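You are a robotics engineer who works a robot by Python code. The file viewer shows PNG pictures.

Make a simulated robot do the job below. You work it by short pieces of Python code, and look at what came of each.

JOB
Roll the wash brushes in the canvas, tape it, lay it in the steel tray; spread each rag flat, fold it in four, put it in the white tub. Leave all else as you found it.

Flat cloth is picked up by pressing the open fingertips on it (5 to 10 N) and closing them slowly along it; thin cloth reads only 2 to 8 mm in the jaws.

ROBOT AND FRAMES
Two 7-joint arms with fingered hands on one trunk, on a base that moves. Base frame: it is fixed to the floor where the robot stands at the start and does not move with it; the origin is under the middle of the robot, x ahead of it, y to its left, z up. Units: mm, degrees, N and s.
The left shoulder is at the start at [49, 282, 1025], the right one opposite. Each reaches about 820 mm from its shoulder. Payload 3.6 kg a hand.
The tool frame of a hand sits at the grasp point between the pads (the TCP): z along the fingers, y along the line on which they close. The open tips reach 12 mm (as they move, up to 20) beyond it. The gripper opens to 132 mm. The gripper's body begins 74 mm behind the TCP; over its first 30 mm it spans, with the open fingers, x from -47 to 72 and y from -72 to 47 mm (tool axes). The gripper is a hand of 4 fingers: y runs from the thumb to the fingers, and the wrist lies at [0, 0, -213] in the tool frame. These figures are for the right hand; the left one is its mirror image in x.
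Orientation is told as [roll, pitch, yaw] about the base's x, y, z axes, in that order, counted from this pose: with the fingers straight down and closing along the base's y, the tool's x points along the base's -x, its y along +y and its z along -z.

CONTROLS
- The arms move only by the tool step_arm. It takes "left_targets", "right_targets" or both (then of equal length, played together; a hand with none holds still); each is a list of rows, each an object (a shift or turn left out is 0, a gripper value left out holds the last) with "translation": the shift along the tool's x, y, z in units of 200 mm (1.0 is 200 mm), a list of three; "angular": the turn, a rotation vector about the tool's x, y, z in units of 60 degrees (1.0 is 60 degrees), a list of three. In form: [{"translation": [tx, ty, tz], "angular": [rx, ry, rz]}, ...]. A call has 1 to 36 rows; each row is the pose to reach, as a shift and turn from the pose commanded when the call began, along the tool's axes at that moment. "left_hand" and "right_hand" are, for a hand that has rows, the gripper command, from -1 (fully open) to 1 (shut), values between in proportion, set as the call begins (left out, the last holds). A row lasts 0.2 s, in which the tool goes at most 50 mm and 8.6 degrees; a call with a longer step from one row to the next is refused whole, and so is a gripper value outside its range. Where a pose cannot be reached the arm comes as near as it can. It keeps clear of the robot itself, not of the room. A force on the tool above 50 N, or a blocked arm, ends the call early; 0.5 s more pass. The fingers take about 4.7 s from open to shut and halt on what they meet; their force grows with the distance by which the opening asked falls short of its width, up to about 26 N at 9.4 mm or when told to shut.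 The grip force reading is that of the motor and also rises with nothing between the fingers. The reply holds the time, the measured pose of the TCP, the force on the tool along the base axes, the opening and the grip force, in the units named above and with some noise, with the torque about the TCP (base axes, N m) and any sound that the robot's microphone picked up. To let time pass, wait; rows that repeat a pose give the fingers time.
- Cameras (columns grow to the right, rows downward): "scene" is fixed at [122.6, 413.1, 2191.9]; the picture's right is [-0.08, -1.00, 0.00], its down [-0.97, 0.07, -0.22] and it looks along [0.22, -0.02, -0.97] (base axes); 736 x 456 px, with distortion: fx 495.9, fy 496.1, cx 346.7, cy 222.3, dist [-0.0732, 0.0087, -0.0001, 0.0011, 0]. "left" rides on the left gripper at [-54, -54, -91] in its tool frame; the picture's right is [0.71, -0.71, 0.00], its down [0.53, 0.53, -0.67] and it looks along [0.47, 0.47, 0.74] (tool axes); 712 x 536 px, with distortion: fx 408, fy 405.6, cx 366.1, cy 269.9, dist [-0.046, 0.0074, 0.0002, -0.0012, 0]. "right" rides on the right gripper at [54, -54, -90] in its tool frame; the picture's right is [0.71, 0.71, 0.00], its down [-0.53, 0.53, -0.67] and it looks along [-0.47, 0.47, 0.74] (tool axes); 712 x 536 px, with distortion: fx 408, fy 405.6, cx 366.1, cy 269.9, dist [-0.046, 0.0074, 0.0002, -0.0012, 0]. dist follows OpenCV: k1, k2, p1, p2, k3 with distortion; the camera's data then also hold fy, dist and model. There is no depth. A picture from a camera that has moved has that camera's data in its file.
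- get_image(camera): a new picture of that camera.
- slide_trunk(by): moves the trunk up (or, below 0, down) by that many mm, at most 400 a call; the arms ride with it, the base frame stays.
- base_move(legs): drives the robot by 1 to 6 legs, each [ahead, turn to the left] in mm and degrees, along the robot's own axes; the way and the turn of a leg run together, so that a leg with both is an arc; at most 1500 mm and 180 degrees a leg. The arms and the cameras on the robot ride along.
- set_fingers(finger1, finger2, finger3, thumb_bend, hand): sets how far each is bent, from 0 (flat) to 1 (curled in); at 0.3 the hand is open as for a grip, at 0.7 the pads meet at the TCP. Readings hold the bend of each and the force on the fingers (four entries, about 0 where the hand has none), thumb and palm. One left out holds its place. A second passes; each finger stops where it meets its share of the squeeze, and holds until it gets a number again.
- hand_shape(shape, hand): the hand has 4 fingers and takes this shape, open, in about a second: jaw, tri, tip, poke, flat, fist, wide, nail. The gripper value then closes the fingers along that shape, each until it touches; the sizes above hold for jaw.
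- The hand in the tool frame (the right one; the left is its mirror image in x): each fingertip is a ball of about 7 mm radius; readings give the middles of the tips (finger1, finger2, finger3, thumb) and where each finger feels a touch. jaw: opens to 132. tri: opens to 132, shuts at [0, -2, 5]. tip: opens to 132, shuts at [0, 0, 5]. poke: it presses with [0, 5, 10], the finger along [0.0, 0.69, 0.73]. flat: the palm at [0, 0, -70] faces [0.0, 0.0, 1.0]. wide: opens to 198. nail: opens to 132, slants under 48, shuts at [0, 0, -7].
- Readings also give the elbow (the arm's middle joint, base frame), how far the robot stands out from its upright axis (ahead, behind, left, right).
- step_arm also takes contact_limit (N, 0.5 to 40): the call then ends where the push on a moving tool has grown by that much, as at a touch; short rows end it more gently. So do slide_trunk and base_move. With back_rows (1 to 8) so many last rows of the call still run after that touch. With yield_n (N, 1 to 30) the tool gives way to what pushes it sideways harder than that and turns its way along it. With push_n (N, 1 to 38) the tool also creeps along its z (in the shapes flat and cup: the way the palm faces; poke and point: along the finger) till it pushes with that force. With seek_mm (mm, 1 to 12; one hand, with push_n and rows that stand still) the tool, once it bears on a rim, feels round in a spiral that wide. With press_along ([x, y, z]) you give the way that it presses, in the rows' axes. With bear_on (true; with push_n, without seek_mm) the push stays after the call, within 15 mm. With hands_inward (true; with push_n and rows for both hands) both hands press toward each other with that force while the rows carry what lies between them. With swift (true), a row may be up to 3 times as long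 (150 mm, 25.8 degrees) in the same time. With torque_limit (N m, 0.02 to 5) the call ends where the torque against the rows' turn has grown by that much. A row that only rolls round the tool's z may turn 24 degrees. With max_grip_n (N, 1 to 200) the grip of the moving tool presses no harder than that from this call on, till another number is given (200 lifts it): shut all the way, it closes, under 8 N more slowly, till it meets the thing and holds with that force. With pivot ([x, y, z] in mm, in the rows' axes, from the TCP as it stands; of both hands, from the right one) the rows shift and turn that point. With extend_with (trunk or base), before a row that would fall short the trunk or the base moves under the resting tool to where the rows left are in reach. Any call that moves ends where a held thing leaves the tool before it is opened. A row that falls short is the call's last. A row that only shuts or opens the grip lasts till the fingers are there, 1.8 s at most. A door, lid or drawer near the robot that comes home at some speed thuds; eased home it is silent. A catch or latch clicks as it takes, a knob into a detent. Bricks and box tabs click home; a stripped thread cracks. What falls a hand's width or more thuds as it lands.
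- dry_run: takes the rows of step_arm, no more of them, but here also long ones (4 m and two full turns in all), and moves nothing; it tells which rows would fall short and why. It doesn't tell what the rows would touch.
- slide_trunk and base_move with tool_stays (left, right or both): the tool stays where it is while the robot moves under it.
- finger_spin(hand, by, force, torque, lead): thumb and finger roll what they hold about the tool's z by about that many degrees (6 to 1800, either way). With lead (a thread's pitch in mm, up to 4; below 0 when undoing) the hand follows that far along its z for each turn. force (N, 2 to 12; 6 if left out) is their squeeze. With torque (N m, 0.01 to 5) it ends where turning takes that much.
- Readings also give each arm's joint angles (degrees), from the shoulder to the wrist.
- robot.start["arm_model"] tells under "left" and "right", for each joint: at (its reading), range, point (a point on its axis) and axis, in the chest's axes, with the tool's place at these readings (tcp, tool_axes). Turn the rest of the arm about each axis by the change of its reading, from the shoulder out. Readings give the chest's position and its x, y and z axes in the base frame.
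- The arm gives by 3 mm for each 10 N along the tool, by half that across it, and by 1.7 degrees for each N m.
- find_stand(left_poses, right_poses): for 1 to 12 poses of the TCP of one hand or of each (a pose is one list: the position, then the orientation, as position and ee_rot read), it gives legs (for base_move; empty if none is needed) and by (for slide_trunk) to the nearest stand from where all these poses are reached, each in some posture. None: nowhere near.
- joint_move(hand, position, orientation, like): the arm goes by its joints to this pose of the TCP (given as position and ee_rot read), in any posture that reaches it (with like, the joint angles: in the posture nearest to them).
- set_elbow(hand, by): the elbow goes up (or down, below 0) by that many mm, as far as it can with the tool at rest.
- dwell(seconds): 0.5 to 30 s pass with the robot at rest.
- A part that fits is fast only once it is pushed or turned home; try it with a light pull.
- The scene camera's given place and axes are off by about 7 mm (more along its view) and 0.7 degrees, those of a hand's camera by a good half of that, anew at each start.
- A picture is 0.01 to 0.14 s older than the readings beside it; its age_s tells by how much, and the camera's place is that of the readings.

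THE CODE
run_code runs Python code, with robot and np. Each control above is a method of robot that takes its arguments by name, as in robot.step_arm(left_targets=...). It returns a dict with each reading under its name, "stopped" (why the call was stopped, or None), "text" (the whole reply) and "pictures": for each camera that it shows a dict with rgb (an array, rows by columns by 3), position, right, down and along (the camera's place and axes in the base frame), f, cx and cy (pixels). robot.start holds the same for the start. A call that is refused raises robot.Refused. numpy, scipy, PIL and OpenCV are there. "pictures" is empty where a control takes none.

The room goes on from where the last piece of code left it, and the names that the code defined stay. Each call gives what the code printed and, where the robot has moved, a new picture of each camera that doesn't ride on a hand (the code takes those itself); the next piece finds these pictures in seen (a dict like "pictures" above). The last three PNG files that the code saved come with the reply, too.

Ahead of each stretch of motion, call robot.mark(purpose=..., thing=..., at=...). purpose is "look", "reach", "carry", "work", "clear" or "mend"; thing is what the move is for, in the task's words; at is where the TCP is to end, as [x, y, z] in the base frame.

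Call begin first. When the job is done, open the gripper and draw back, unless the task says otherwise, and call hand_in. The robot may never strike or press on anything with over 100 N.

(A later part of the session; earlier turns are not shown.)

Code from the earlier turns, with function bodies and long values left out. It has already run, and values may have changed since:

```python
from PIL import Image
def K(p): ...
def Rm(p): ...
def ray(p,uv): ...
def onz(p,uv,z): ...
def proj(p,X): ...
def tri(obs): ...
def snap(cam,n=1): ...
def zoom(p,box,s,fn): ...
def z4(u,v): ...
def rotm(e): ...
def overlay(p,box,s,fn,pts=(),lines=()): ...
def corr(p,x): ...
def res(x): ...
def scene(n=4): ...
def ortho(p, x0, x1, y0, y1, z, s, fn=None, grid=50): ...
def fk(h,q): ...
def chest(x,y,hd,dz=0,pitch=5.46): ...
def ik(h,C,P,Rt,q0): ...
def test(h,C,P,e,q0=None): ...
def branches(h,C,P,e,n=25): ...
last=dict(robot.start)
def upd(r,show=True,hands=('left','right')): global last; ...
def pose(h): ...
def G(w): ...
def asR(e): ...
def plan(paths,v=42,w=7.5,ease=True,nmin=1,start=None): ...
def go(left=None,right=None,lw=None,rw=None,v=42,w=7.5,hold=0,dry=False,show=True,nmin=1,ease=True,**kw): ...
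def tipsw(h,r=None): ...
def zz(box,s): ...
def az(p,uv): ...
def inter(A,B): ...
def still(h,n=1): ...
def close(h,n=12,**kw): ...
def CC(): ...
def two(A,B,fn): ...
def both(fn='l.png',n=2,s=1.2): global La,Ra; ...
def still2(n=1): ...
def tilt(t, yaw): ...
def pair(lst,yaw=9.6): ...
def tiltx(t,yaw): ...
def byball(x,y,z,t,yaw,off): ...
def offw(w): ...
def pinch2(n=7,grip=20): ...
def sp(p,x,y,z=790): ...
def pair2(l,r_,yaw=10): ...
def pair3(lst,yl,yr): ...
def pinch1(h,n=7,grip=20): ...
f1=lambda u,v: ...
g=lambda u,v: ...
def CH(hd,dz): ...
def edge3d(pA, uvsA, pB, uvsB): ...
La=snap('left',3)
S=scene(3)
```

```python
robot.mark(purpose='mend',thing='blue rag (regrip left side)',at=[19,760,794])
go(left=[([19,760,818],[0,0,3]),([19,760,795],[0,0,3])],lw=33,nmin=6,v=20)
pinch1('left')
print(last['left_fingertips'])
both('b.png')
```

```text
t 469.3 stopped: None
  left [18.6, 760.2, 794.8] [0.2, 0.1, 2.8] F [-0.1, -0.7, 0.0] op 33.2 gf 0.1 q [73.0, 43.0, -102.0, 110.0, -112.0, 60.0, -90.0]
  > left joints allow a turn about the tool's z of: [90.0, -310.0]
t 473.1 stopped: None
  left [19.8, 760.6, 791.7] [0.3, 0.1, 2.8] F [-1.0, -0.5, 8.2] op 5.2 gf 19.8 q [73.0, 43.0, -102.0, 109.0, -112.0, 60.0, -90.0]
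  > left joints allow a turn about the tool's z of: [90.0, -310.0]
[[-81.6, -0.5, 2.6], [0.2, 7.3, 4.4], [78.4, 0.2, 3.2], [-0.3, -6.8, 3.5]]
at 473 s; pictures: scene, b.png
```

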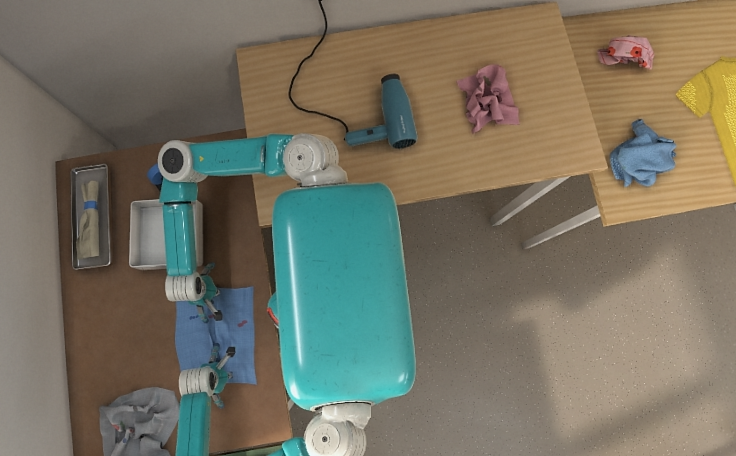

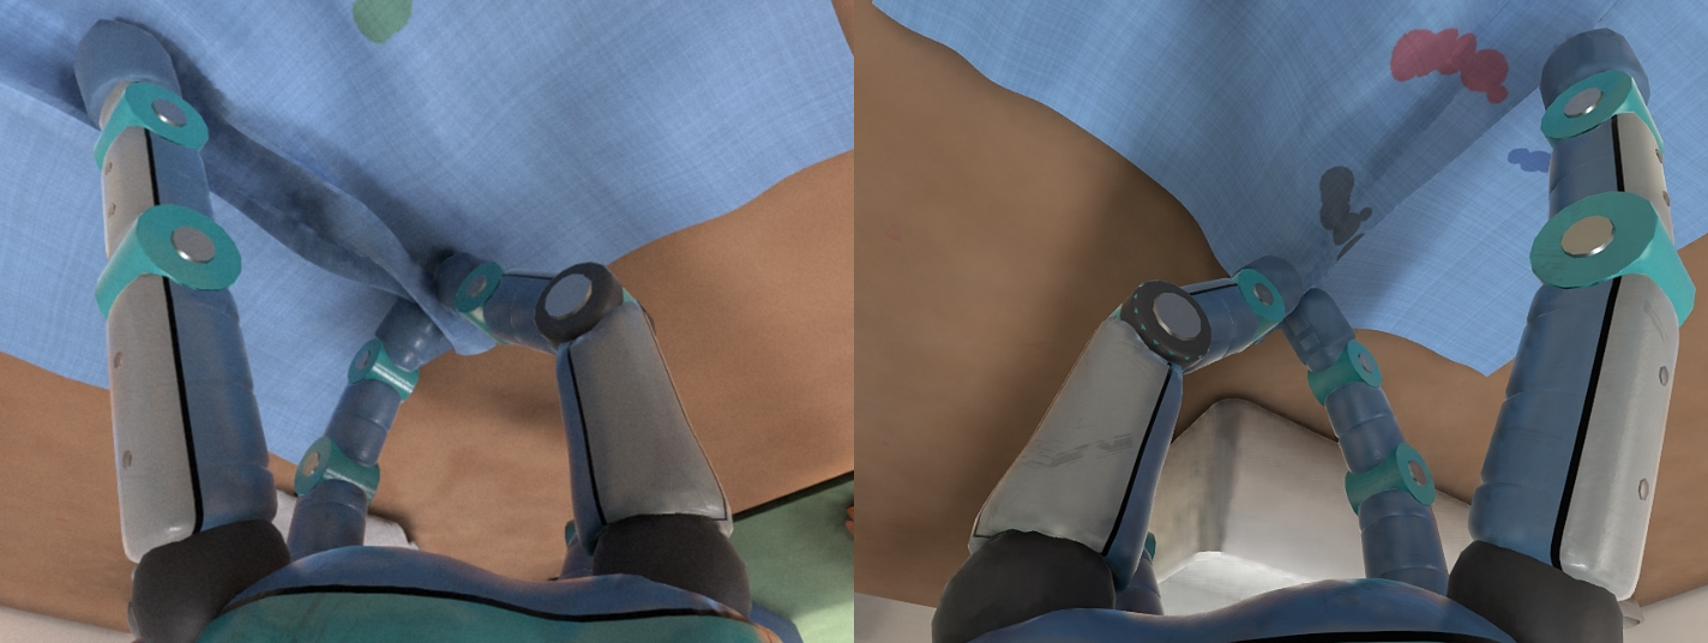

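```python
robot.mark(purpose='work',thing='blue rag (first fold)',at=[234,826,950])
go(left=[([19,762,835],[0,0,2]),([16,772,905],[0,0,1]),([9,820,946],[0,0,0])],right=[([244,780,845],[0,0,-8]),([241,785,909],[0,0,-8]),([234,826,950],[0,0,-8])],v=28)
both('b.png'); S=scene(3); ortho(S,-100,360,660,1020,783,3,'o1.png',50)
```

```text
t 475.8 stopped: None
  left [8.1, 820.6, 941.6] [-0.3, -0.2, -0.1] F [-0.1, -0.2, 0.1] op 4.9 gf 20.4 q [87.0, 52.0, -92.0, 110.0, -89.0, 70.0, -107.0]
  right [233.6, 827.3, 949.7] [-0.4, 0.0, -7.8] F [-0.4, 0.1, 0.1] op 0.0 gf 20.3 q [81.0, 30.0, -77.0, 96.0, 85.0, -85.0, 90.0]
  > left joints allow a turn about the tool's z of: [60.0, -280.0]
  > right joints allow a turn about the tool's z of: [80.0, -260.0]
at 477 s; pictures: scene, b.png, o1.png
```

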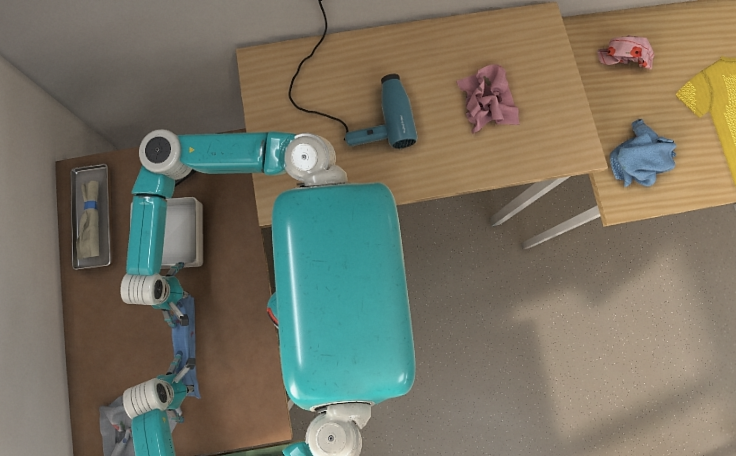

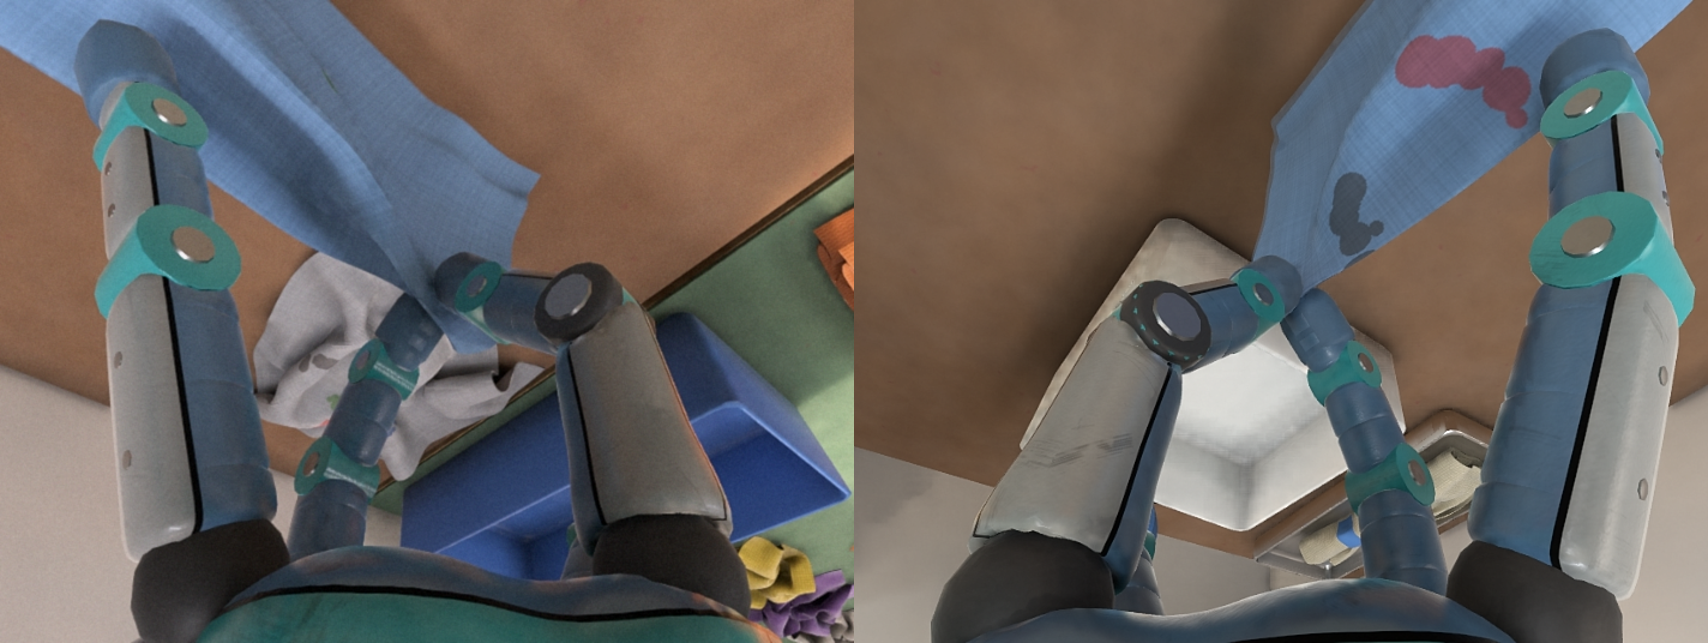

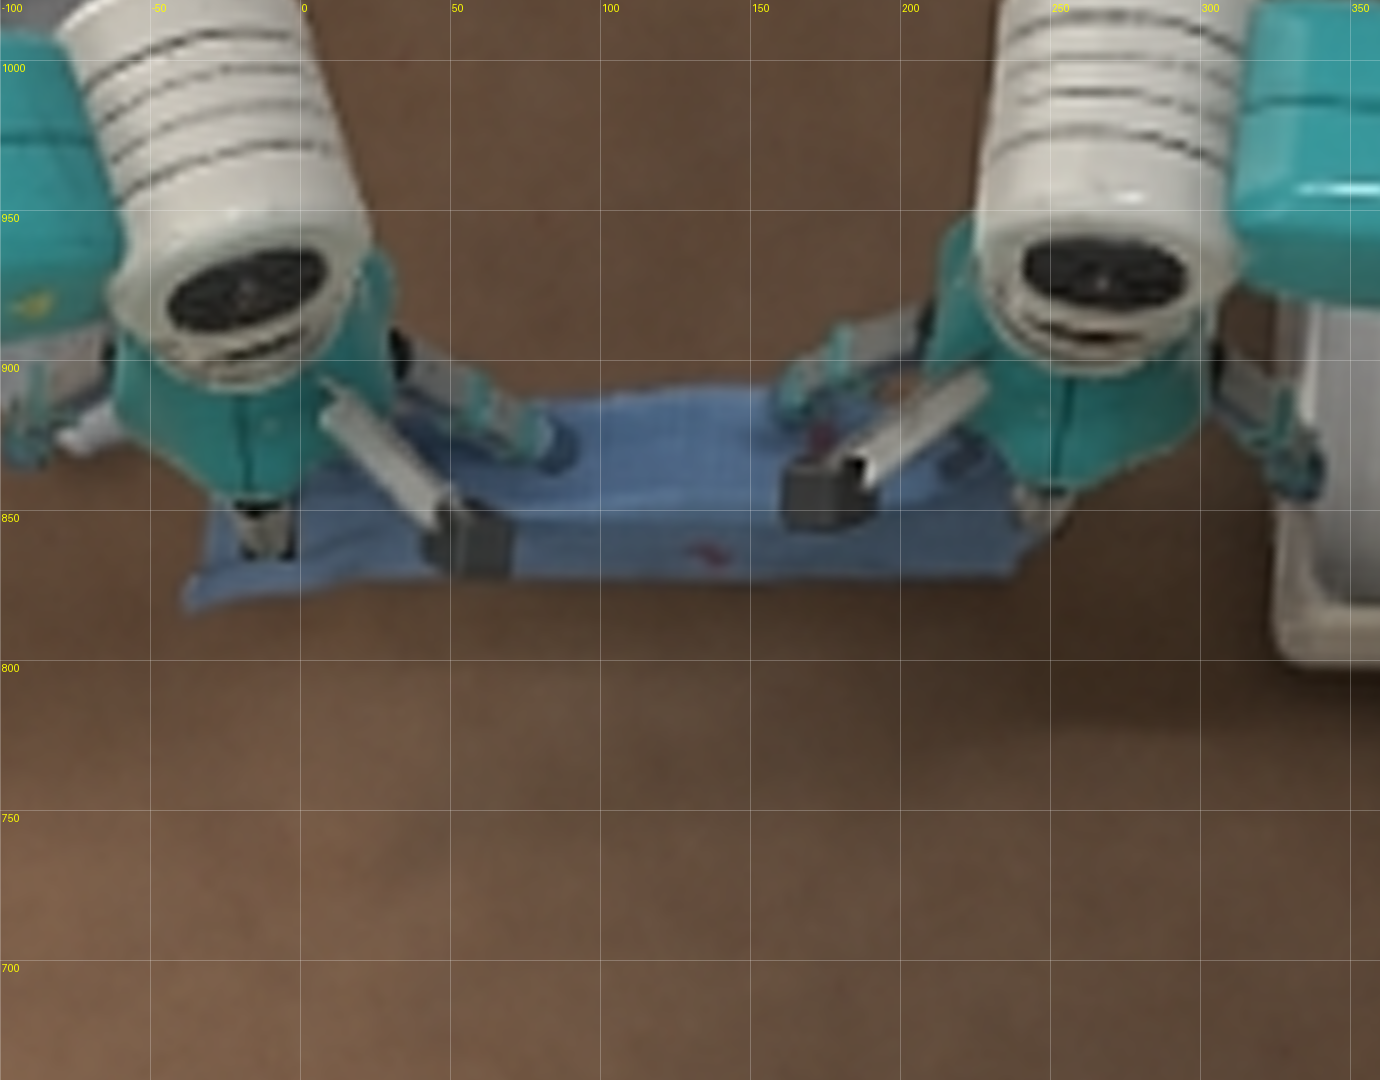

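```python
robot.mark(purpose='work',thing='blue rag (first fold)',at=[234,678,809])
go(left=[([9,810,912],[0,0,0]),([9,760,862],tiltx(-3,0)),([9,712,822],tiltx(-6,0)),([9,672,805],tiltx(-8,0))],
   right=[([234,816,916],[0,0,-8]),([234,766,866],tiltx(-3,-8)),([234,718,826],tiltx(-6,-8)),([234,678,809],tiltx(-8,-8))],v=24)
both('b.png'); S=scene(3); ortho(S,-100,360,580,940,783,3,'o1.png',50)
```

```text
t 480.2 stopped: None
  left [8.9, 671.8, 806.1] [8.0, 0.1, 0.2] F [0.3, -0.2, 0.4] op 4.9 gf 19.8 q [68.0, 46.0, -106.0, 132.0, -137.0, 71.0, -69.0]
  right [234.2, 678.1, 809.2] [7.8, 0.2, -7.8] F [0.0, 0.3, 0.3] op 0.0 gf 19.8 q [67.0, 21.0, -95.0, 116.0, 52.0, -83.0, 122.0]
  > left joints allow a turn about the tool's z of: [150.0, -300.0]
  > right joints allow a turn about the tool's z of: [100.0, -200.0]
at 480 s; pictures: scene, b.png, o1.png
```

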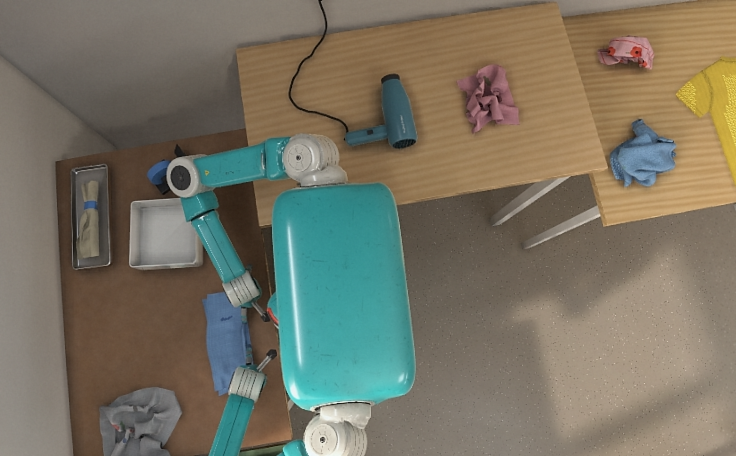

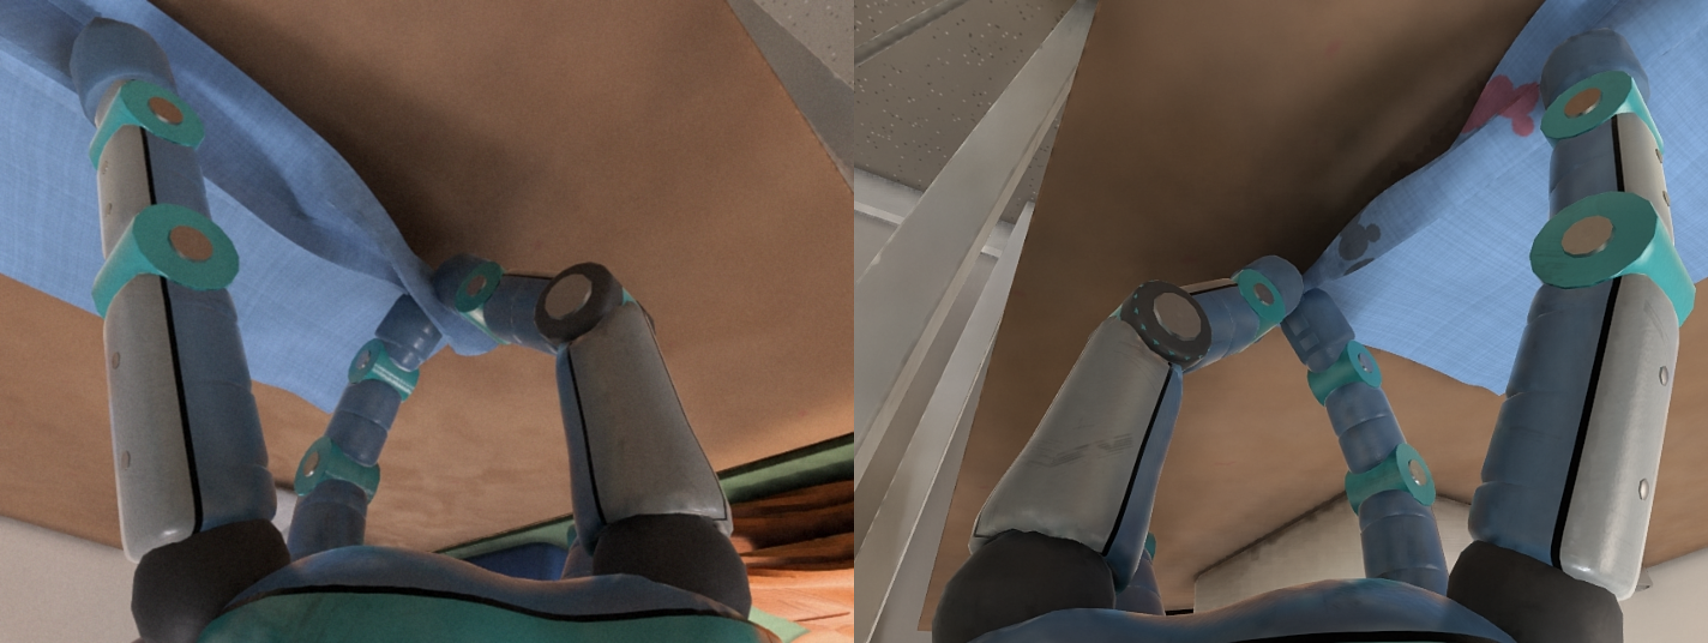

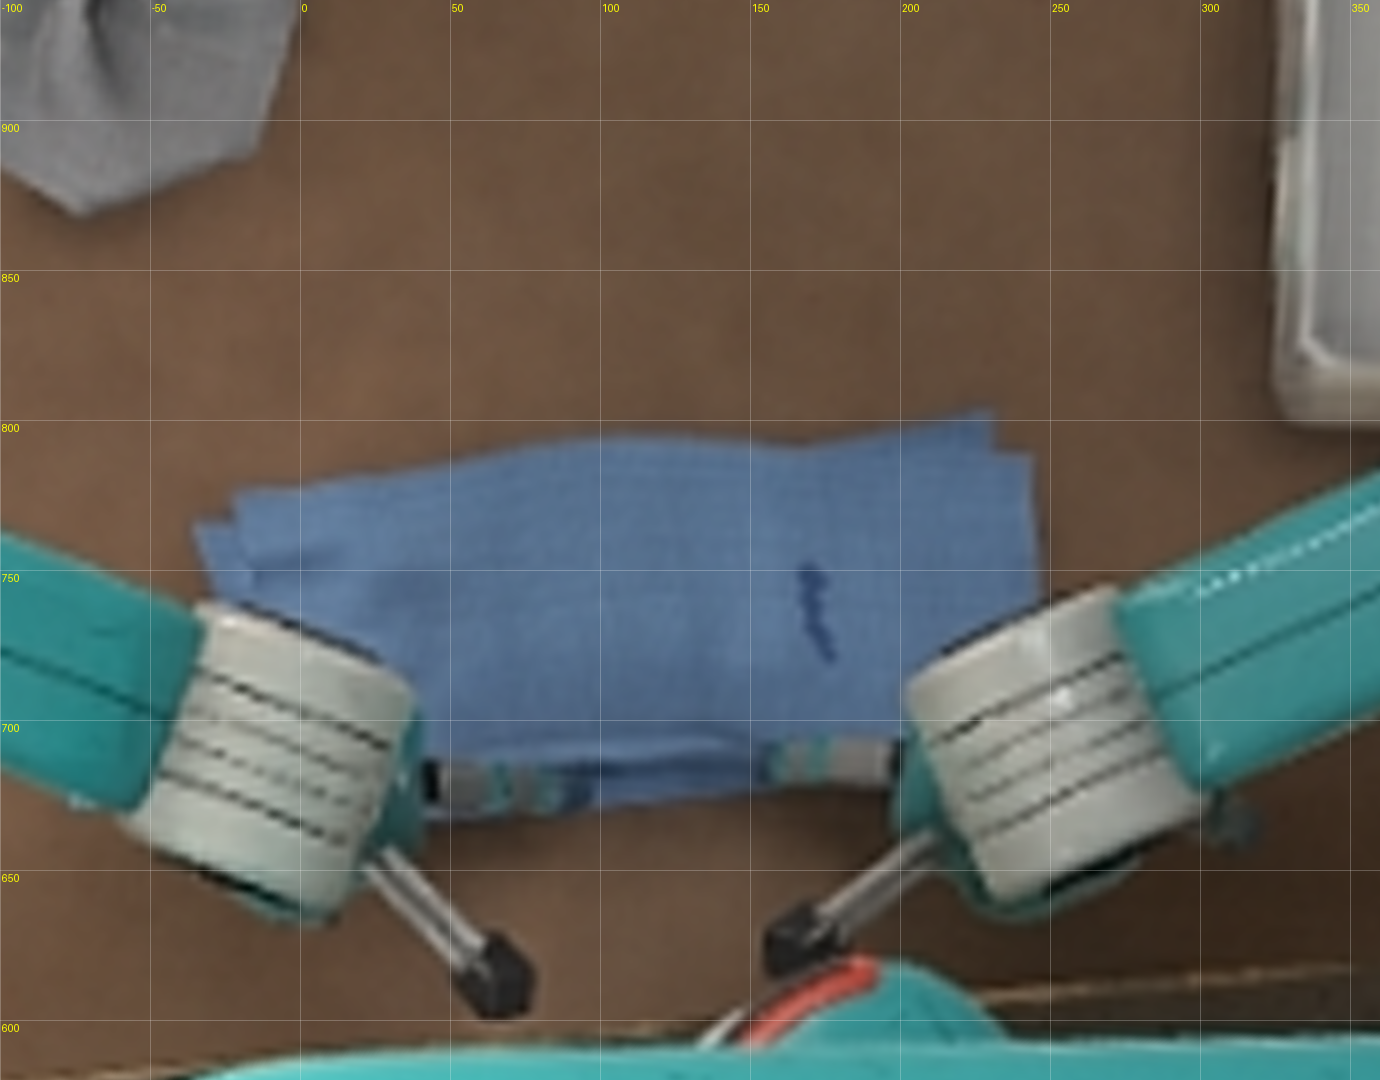

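```python
robot.mark(purpose='clear',thing='blue rag',at=[-90,720,900])
PL,_=pose('left');PR,_=pose('right')
go(left=[(PL+[0,-12,0],None)],right=[(PR+[0,-12,0],None)],lw=27,rw=30,nmin=4,ease=False)
go(left=[(PL+[-5,-12,40],None),([-100,720,900],[0,0,0])],right=[(PR+[0,-12,40],None),([190,715,880],[0,0,50])])
both('b.png'); S=scene(3); ortho(S,-100,360,580,940,783,3,'o1.png',50)
```

```text
t 481.5 stopped: None
  left [8.7, 660.4, 805.7] [8.0, 0.1, 0.2] F [-0.1, 0.1, 0.2] op 28.7 gf 0.0 q [67.0, 46.0, -107.0, 134.0, -138.0, 72.0, -67.0]
  right [233.6, 666.3, 808.5] [7.8, 0.2, -7.9] F [-0.1, 0.4, 0.0] op 30.1 gf 0.0 q [66.0, 20.0, -95.0, 117.0, 51.0, -84.0, 124.0]
  > left joints allow a turn about the tool's z of: [160.0, -300.0]
  > right joints allow a turn about the tool's z of: [90.0, -190.0]
t 484.6 stopped: None
  left [-100.4, 718.9, 899.9] [-0.1, -0.2, -0.2] F [0.2, -0.3, 0.2] op 28.7 gf 0.0 q [82.0, 74.0, -104.0, 132.0, -104.0, 61.0, -105.0]
  right [190.1, 714.2, 880.0] [-0.1, -0.4, 49.8] F [-0.3, 0.1, 0.2] op 30.1 gf 0.0 q [82.0, 20.0, -90.0, 107.0, 77.0, -76.0, 56.0]
  > left joints allow a turn about the tool's z of: [70.0, -280.0]
  > right joints allow a turn about the tool's z of: [130.0, -230.0]
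at 485 s; pictures: scene, b.png, o1.png
```

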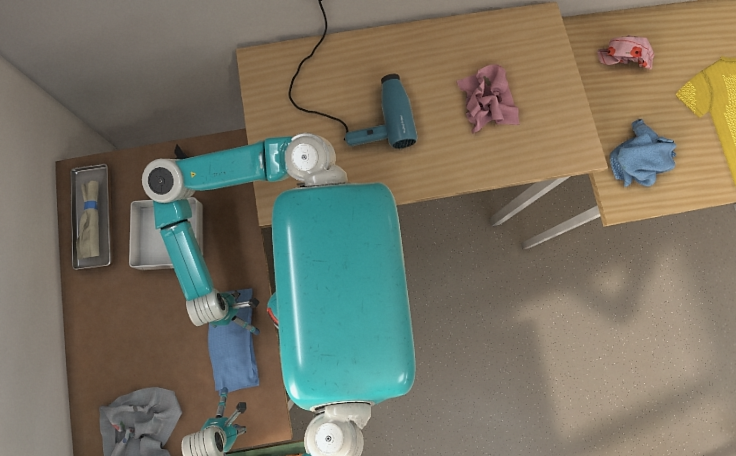

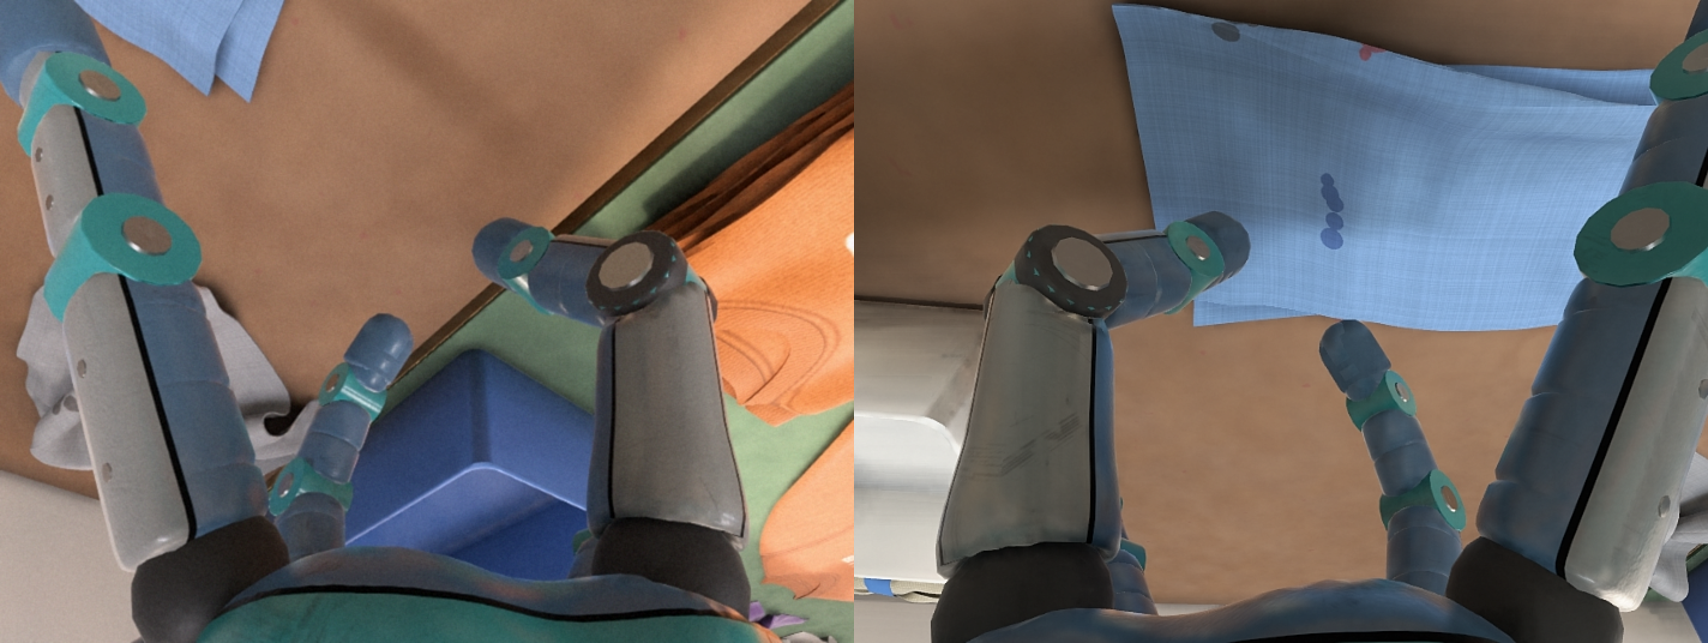

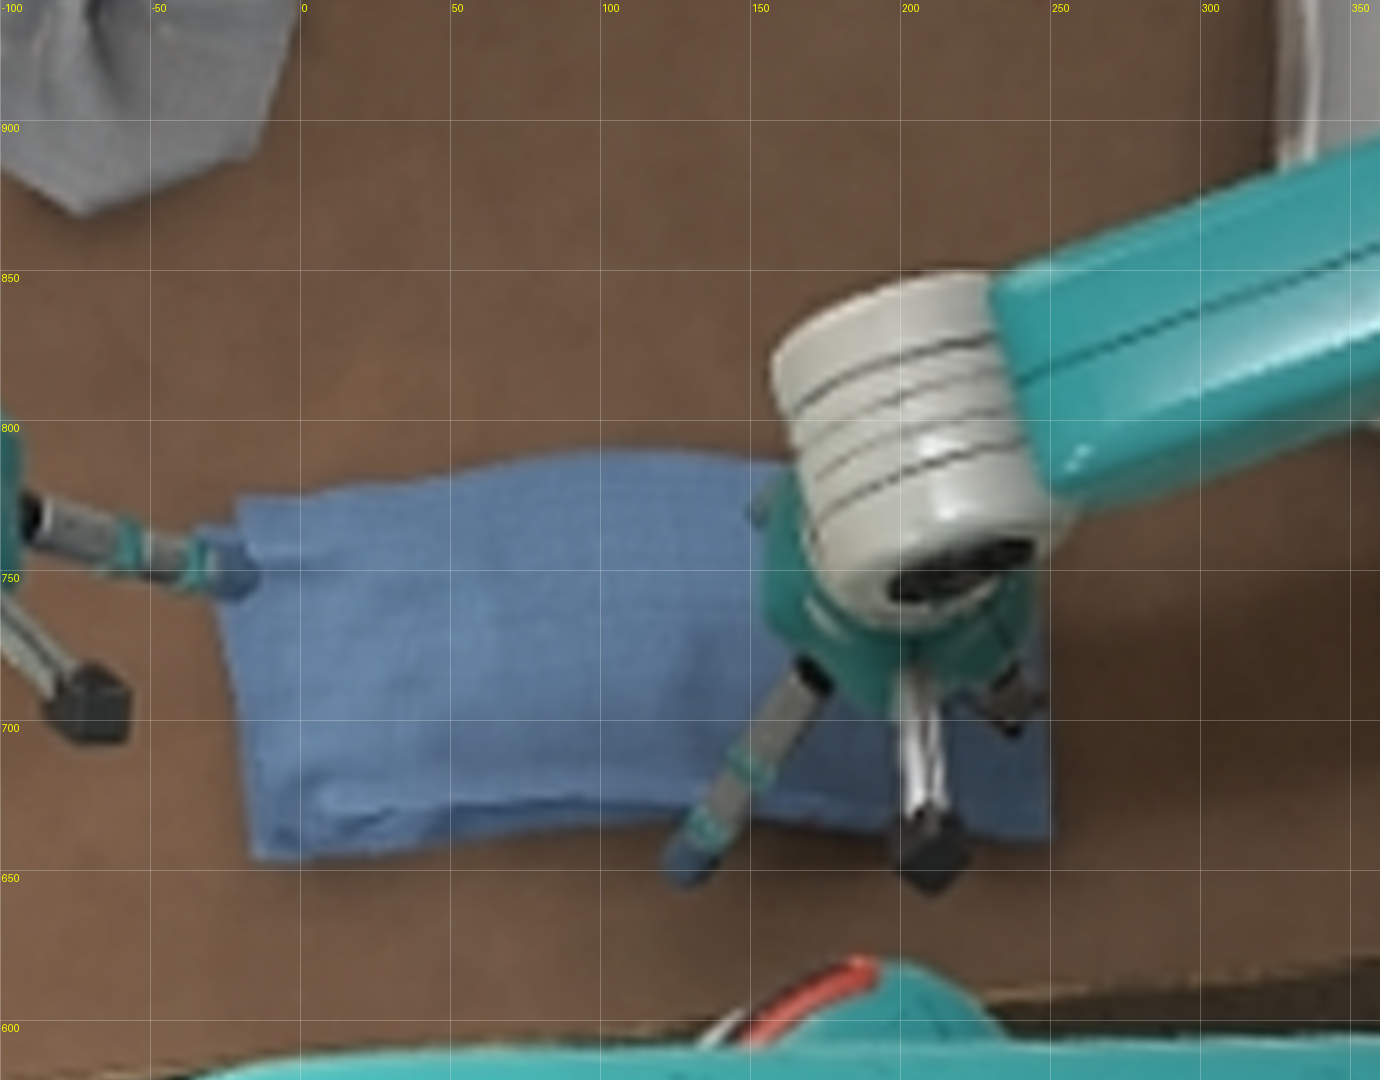

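```python
robot.mark(purpose='reach',thing='blue rag (second fold)',at=[113,728,802])
go(right=[([120,727,845],[0,0,88]),([113,728,820],[0,0,93]),([113,728,803],[0,0,93])],rw=36,v=28)
Ra=snap('right',2); Image.fromarray(Ra['rgb']).save('r0.png')
pinch1('right')
print(last['right_fingertips'])
Ra=snap('right',2); two(Image.open('r0.png'),Image.fromarray(Ra['rgb']),'r.png')
```

```text
t 486.7 stopped: None
  right [112.7, 727.7, 802.6] [0.1, 0.1, 92.9] F [-0.2, 0.2, 0.1] op 34.6 gf 0.1 q [79.0, 2.0, -96.0, 81.0, 77.0, -68.0, 6.0]
  > right joints allow a turn about the tool's z of: [190.0, -170.0]
t 490.6 stopped: None
  right [112.8, 728.3, 796.6] [0.2, 0.1, 93.3] F [-0.2, 0.7, 7.7] op 2.4 gf 20.4 q [78.0, 2.0, -96.0, 80.0, 77.0, -68.0, 5.0]
  > right joints allow a turn about the tool's z of: [190.0, -170.0]
[[81.1, -0.1, 1.3], [-0.7, 9.1, 5.6], [-80.8, -0.9, 2.0], [-0.1, -5.3, 5.2]]
at 491 s; pictures: scene, r0.png, r.png
```

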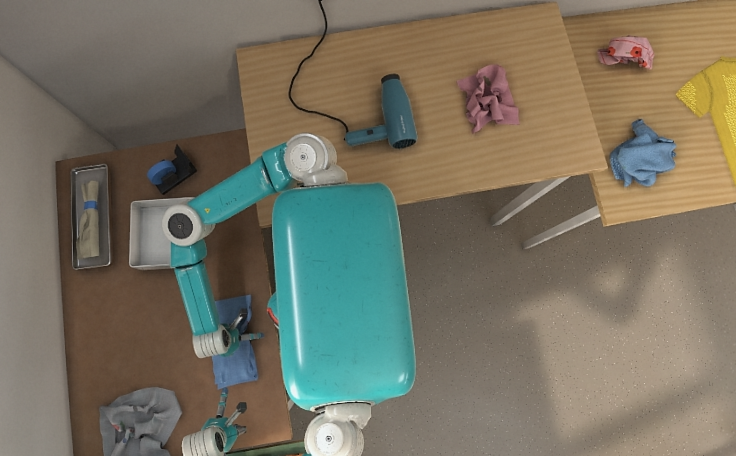

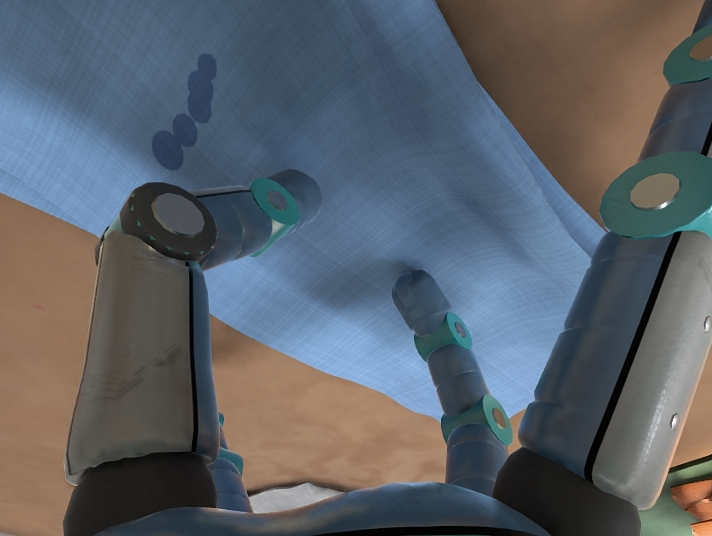

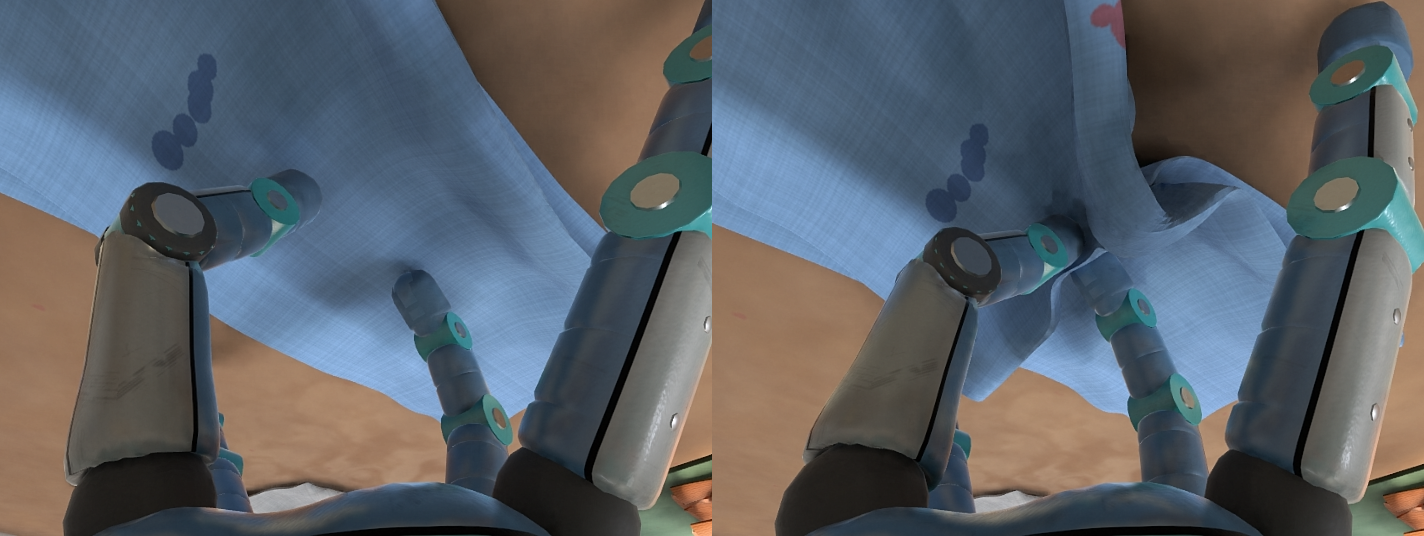

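```python
robot.mark(purpose='work',thing='blue rag (second fold)',at=[113,745,955])
go(right=[([113,730,860],[0,0,93])],v=20)
both('b.png'); S=scene(3); ortho(S,-100,360,580,940,783,3,'o1.png',50)
```

```text
t 492.0 stopped: None
  right [113.3, 729.2, 857.4] [0.0, -0.3, 92.9] F [-0.4, 0.3, -0.1] op 2.4 gf 20.4 q [84.0, 6.0, -91.0, 87.0, 80.0, -73.0, 8.0]
  > right joints allow a turn about the tool's z of: [180.0, -180.0]
at 492 s; pictures: scene, b.png, o1.png
```

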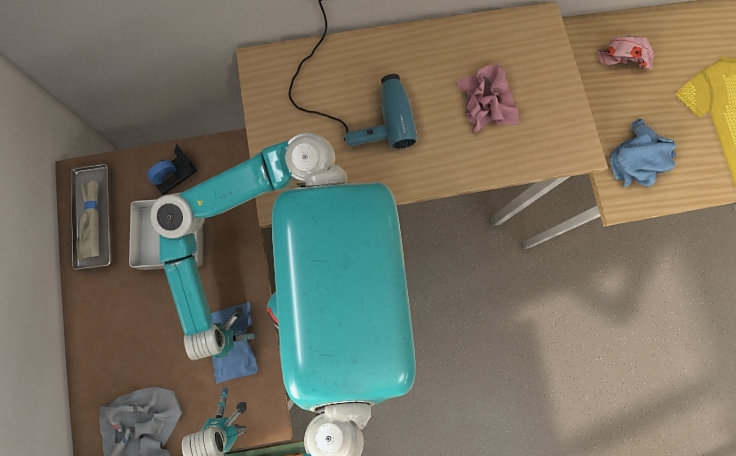

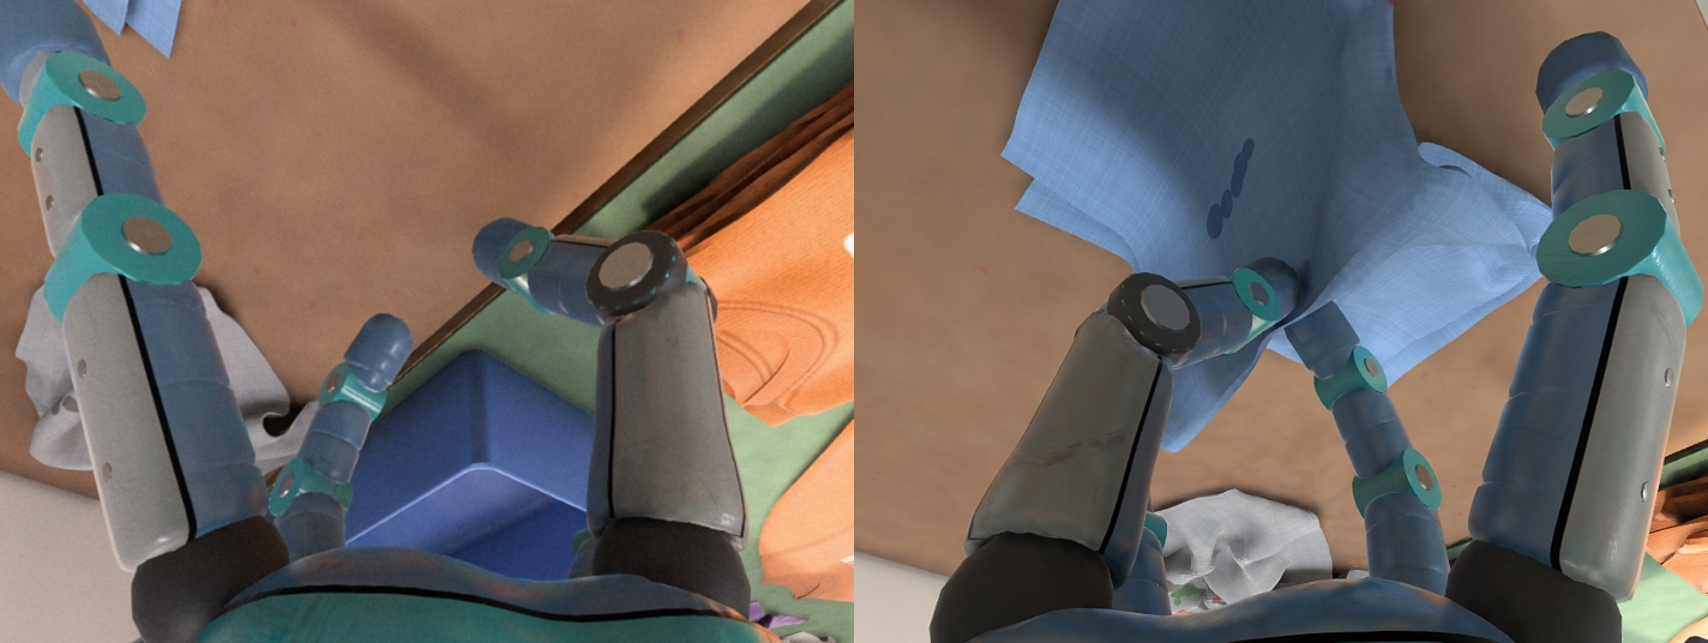

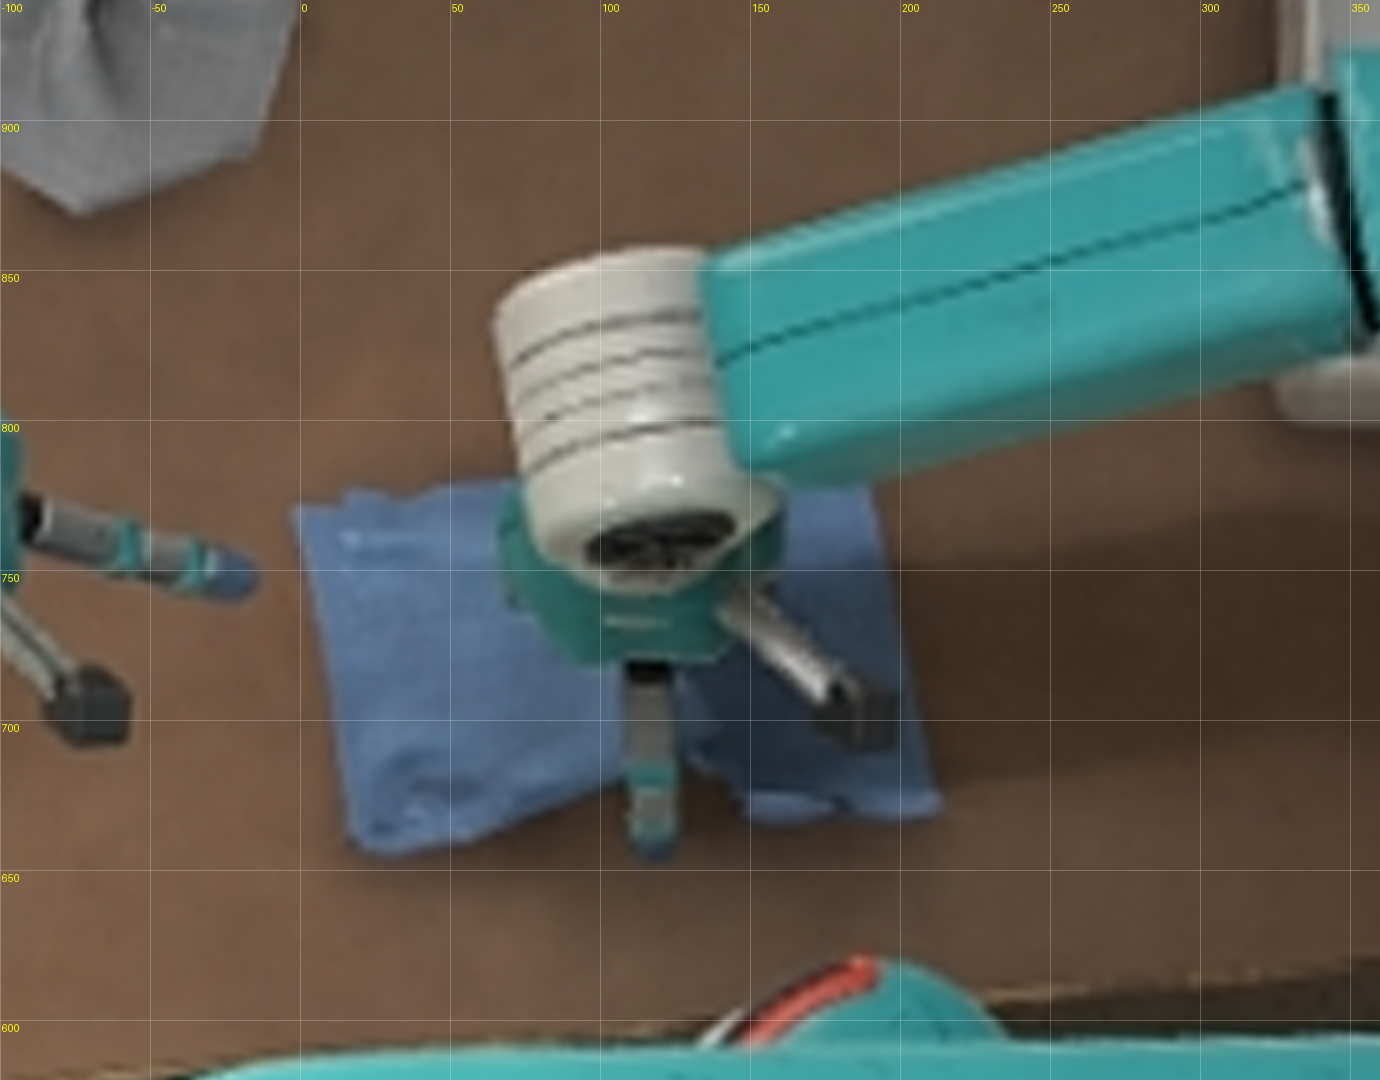

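```python
go(right=[([105,735,915],[0,0,92]),([85,745,952],[0,0,90])],left=[([-115,722,905],None),([-125,725,905],None)],v=20)
both('b.png'); S=scene(3); ortho(S,-100,360,580,940,783,3,'o1.png',50)
```

```text
t 493.8 stopped: None
  left [-125.0, 725.2, 904.0] [-0.1, -0.2, -0.2] F [0.2, -0.7, -0.2] op 28.7 gf 0.1 q [82.0, 79.0, -104.0, 131.0, -102.0, 60.0, -111.0]
  right [84.3, 746.2, 952.1] [-0.2, 0.3, 90.3] F [-0.3, 0.2, 0.1] op 2.4 gf 20.1 q [93.0, 5.0, -82.0, 83.0, 90.0, -81.0, 6.0]
  > left joints allow a turn about the tool's z of: [60.0, -280.0]
  > right joints allow a turn about the tool's z of: [160.0, -170.0]
at 495 s; pictures: scene, b.png, o1.png
```

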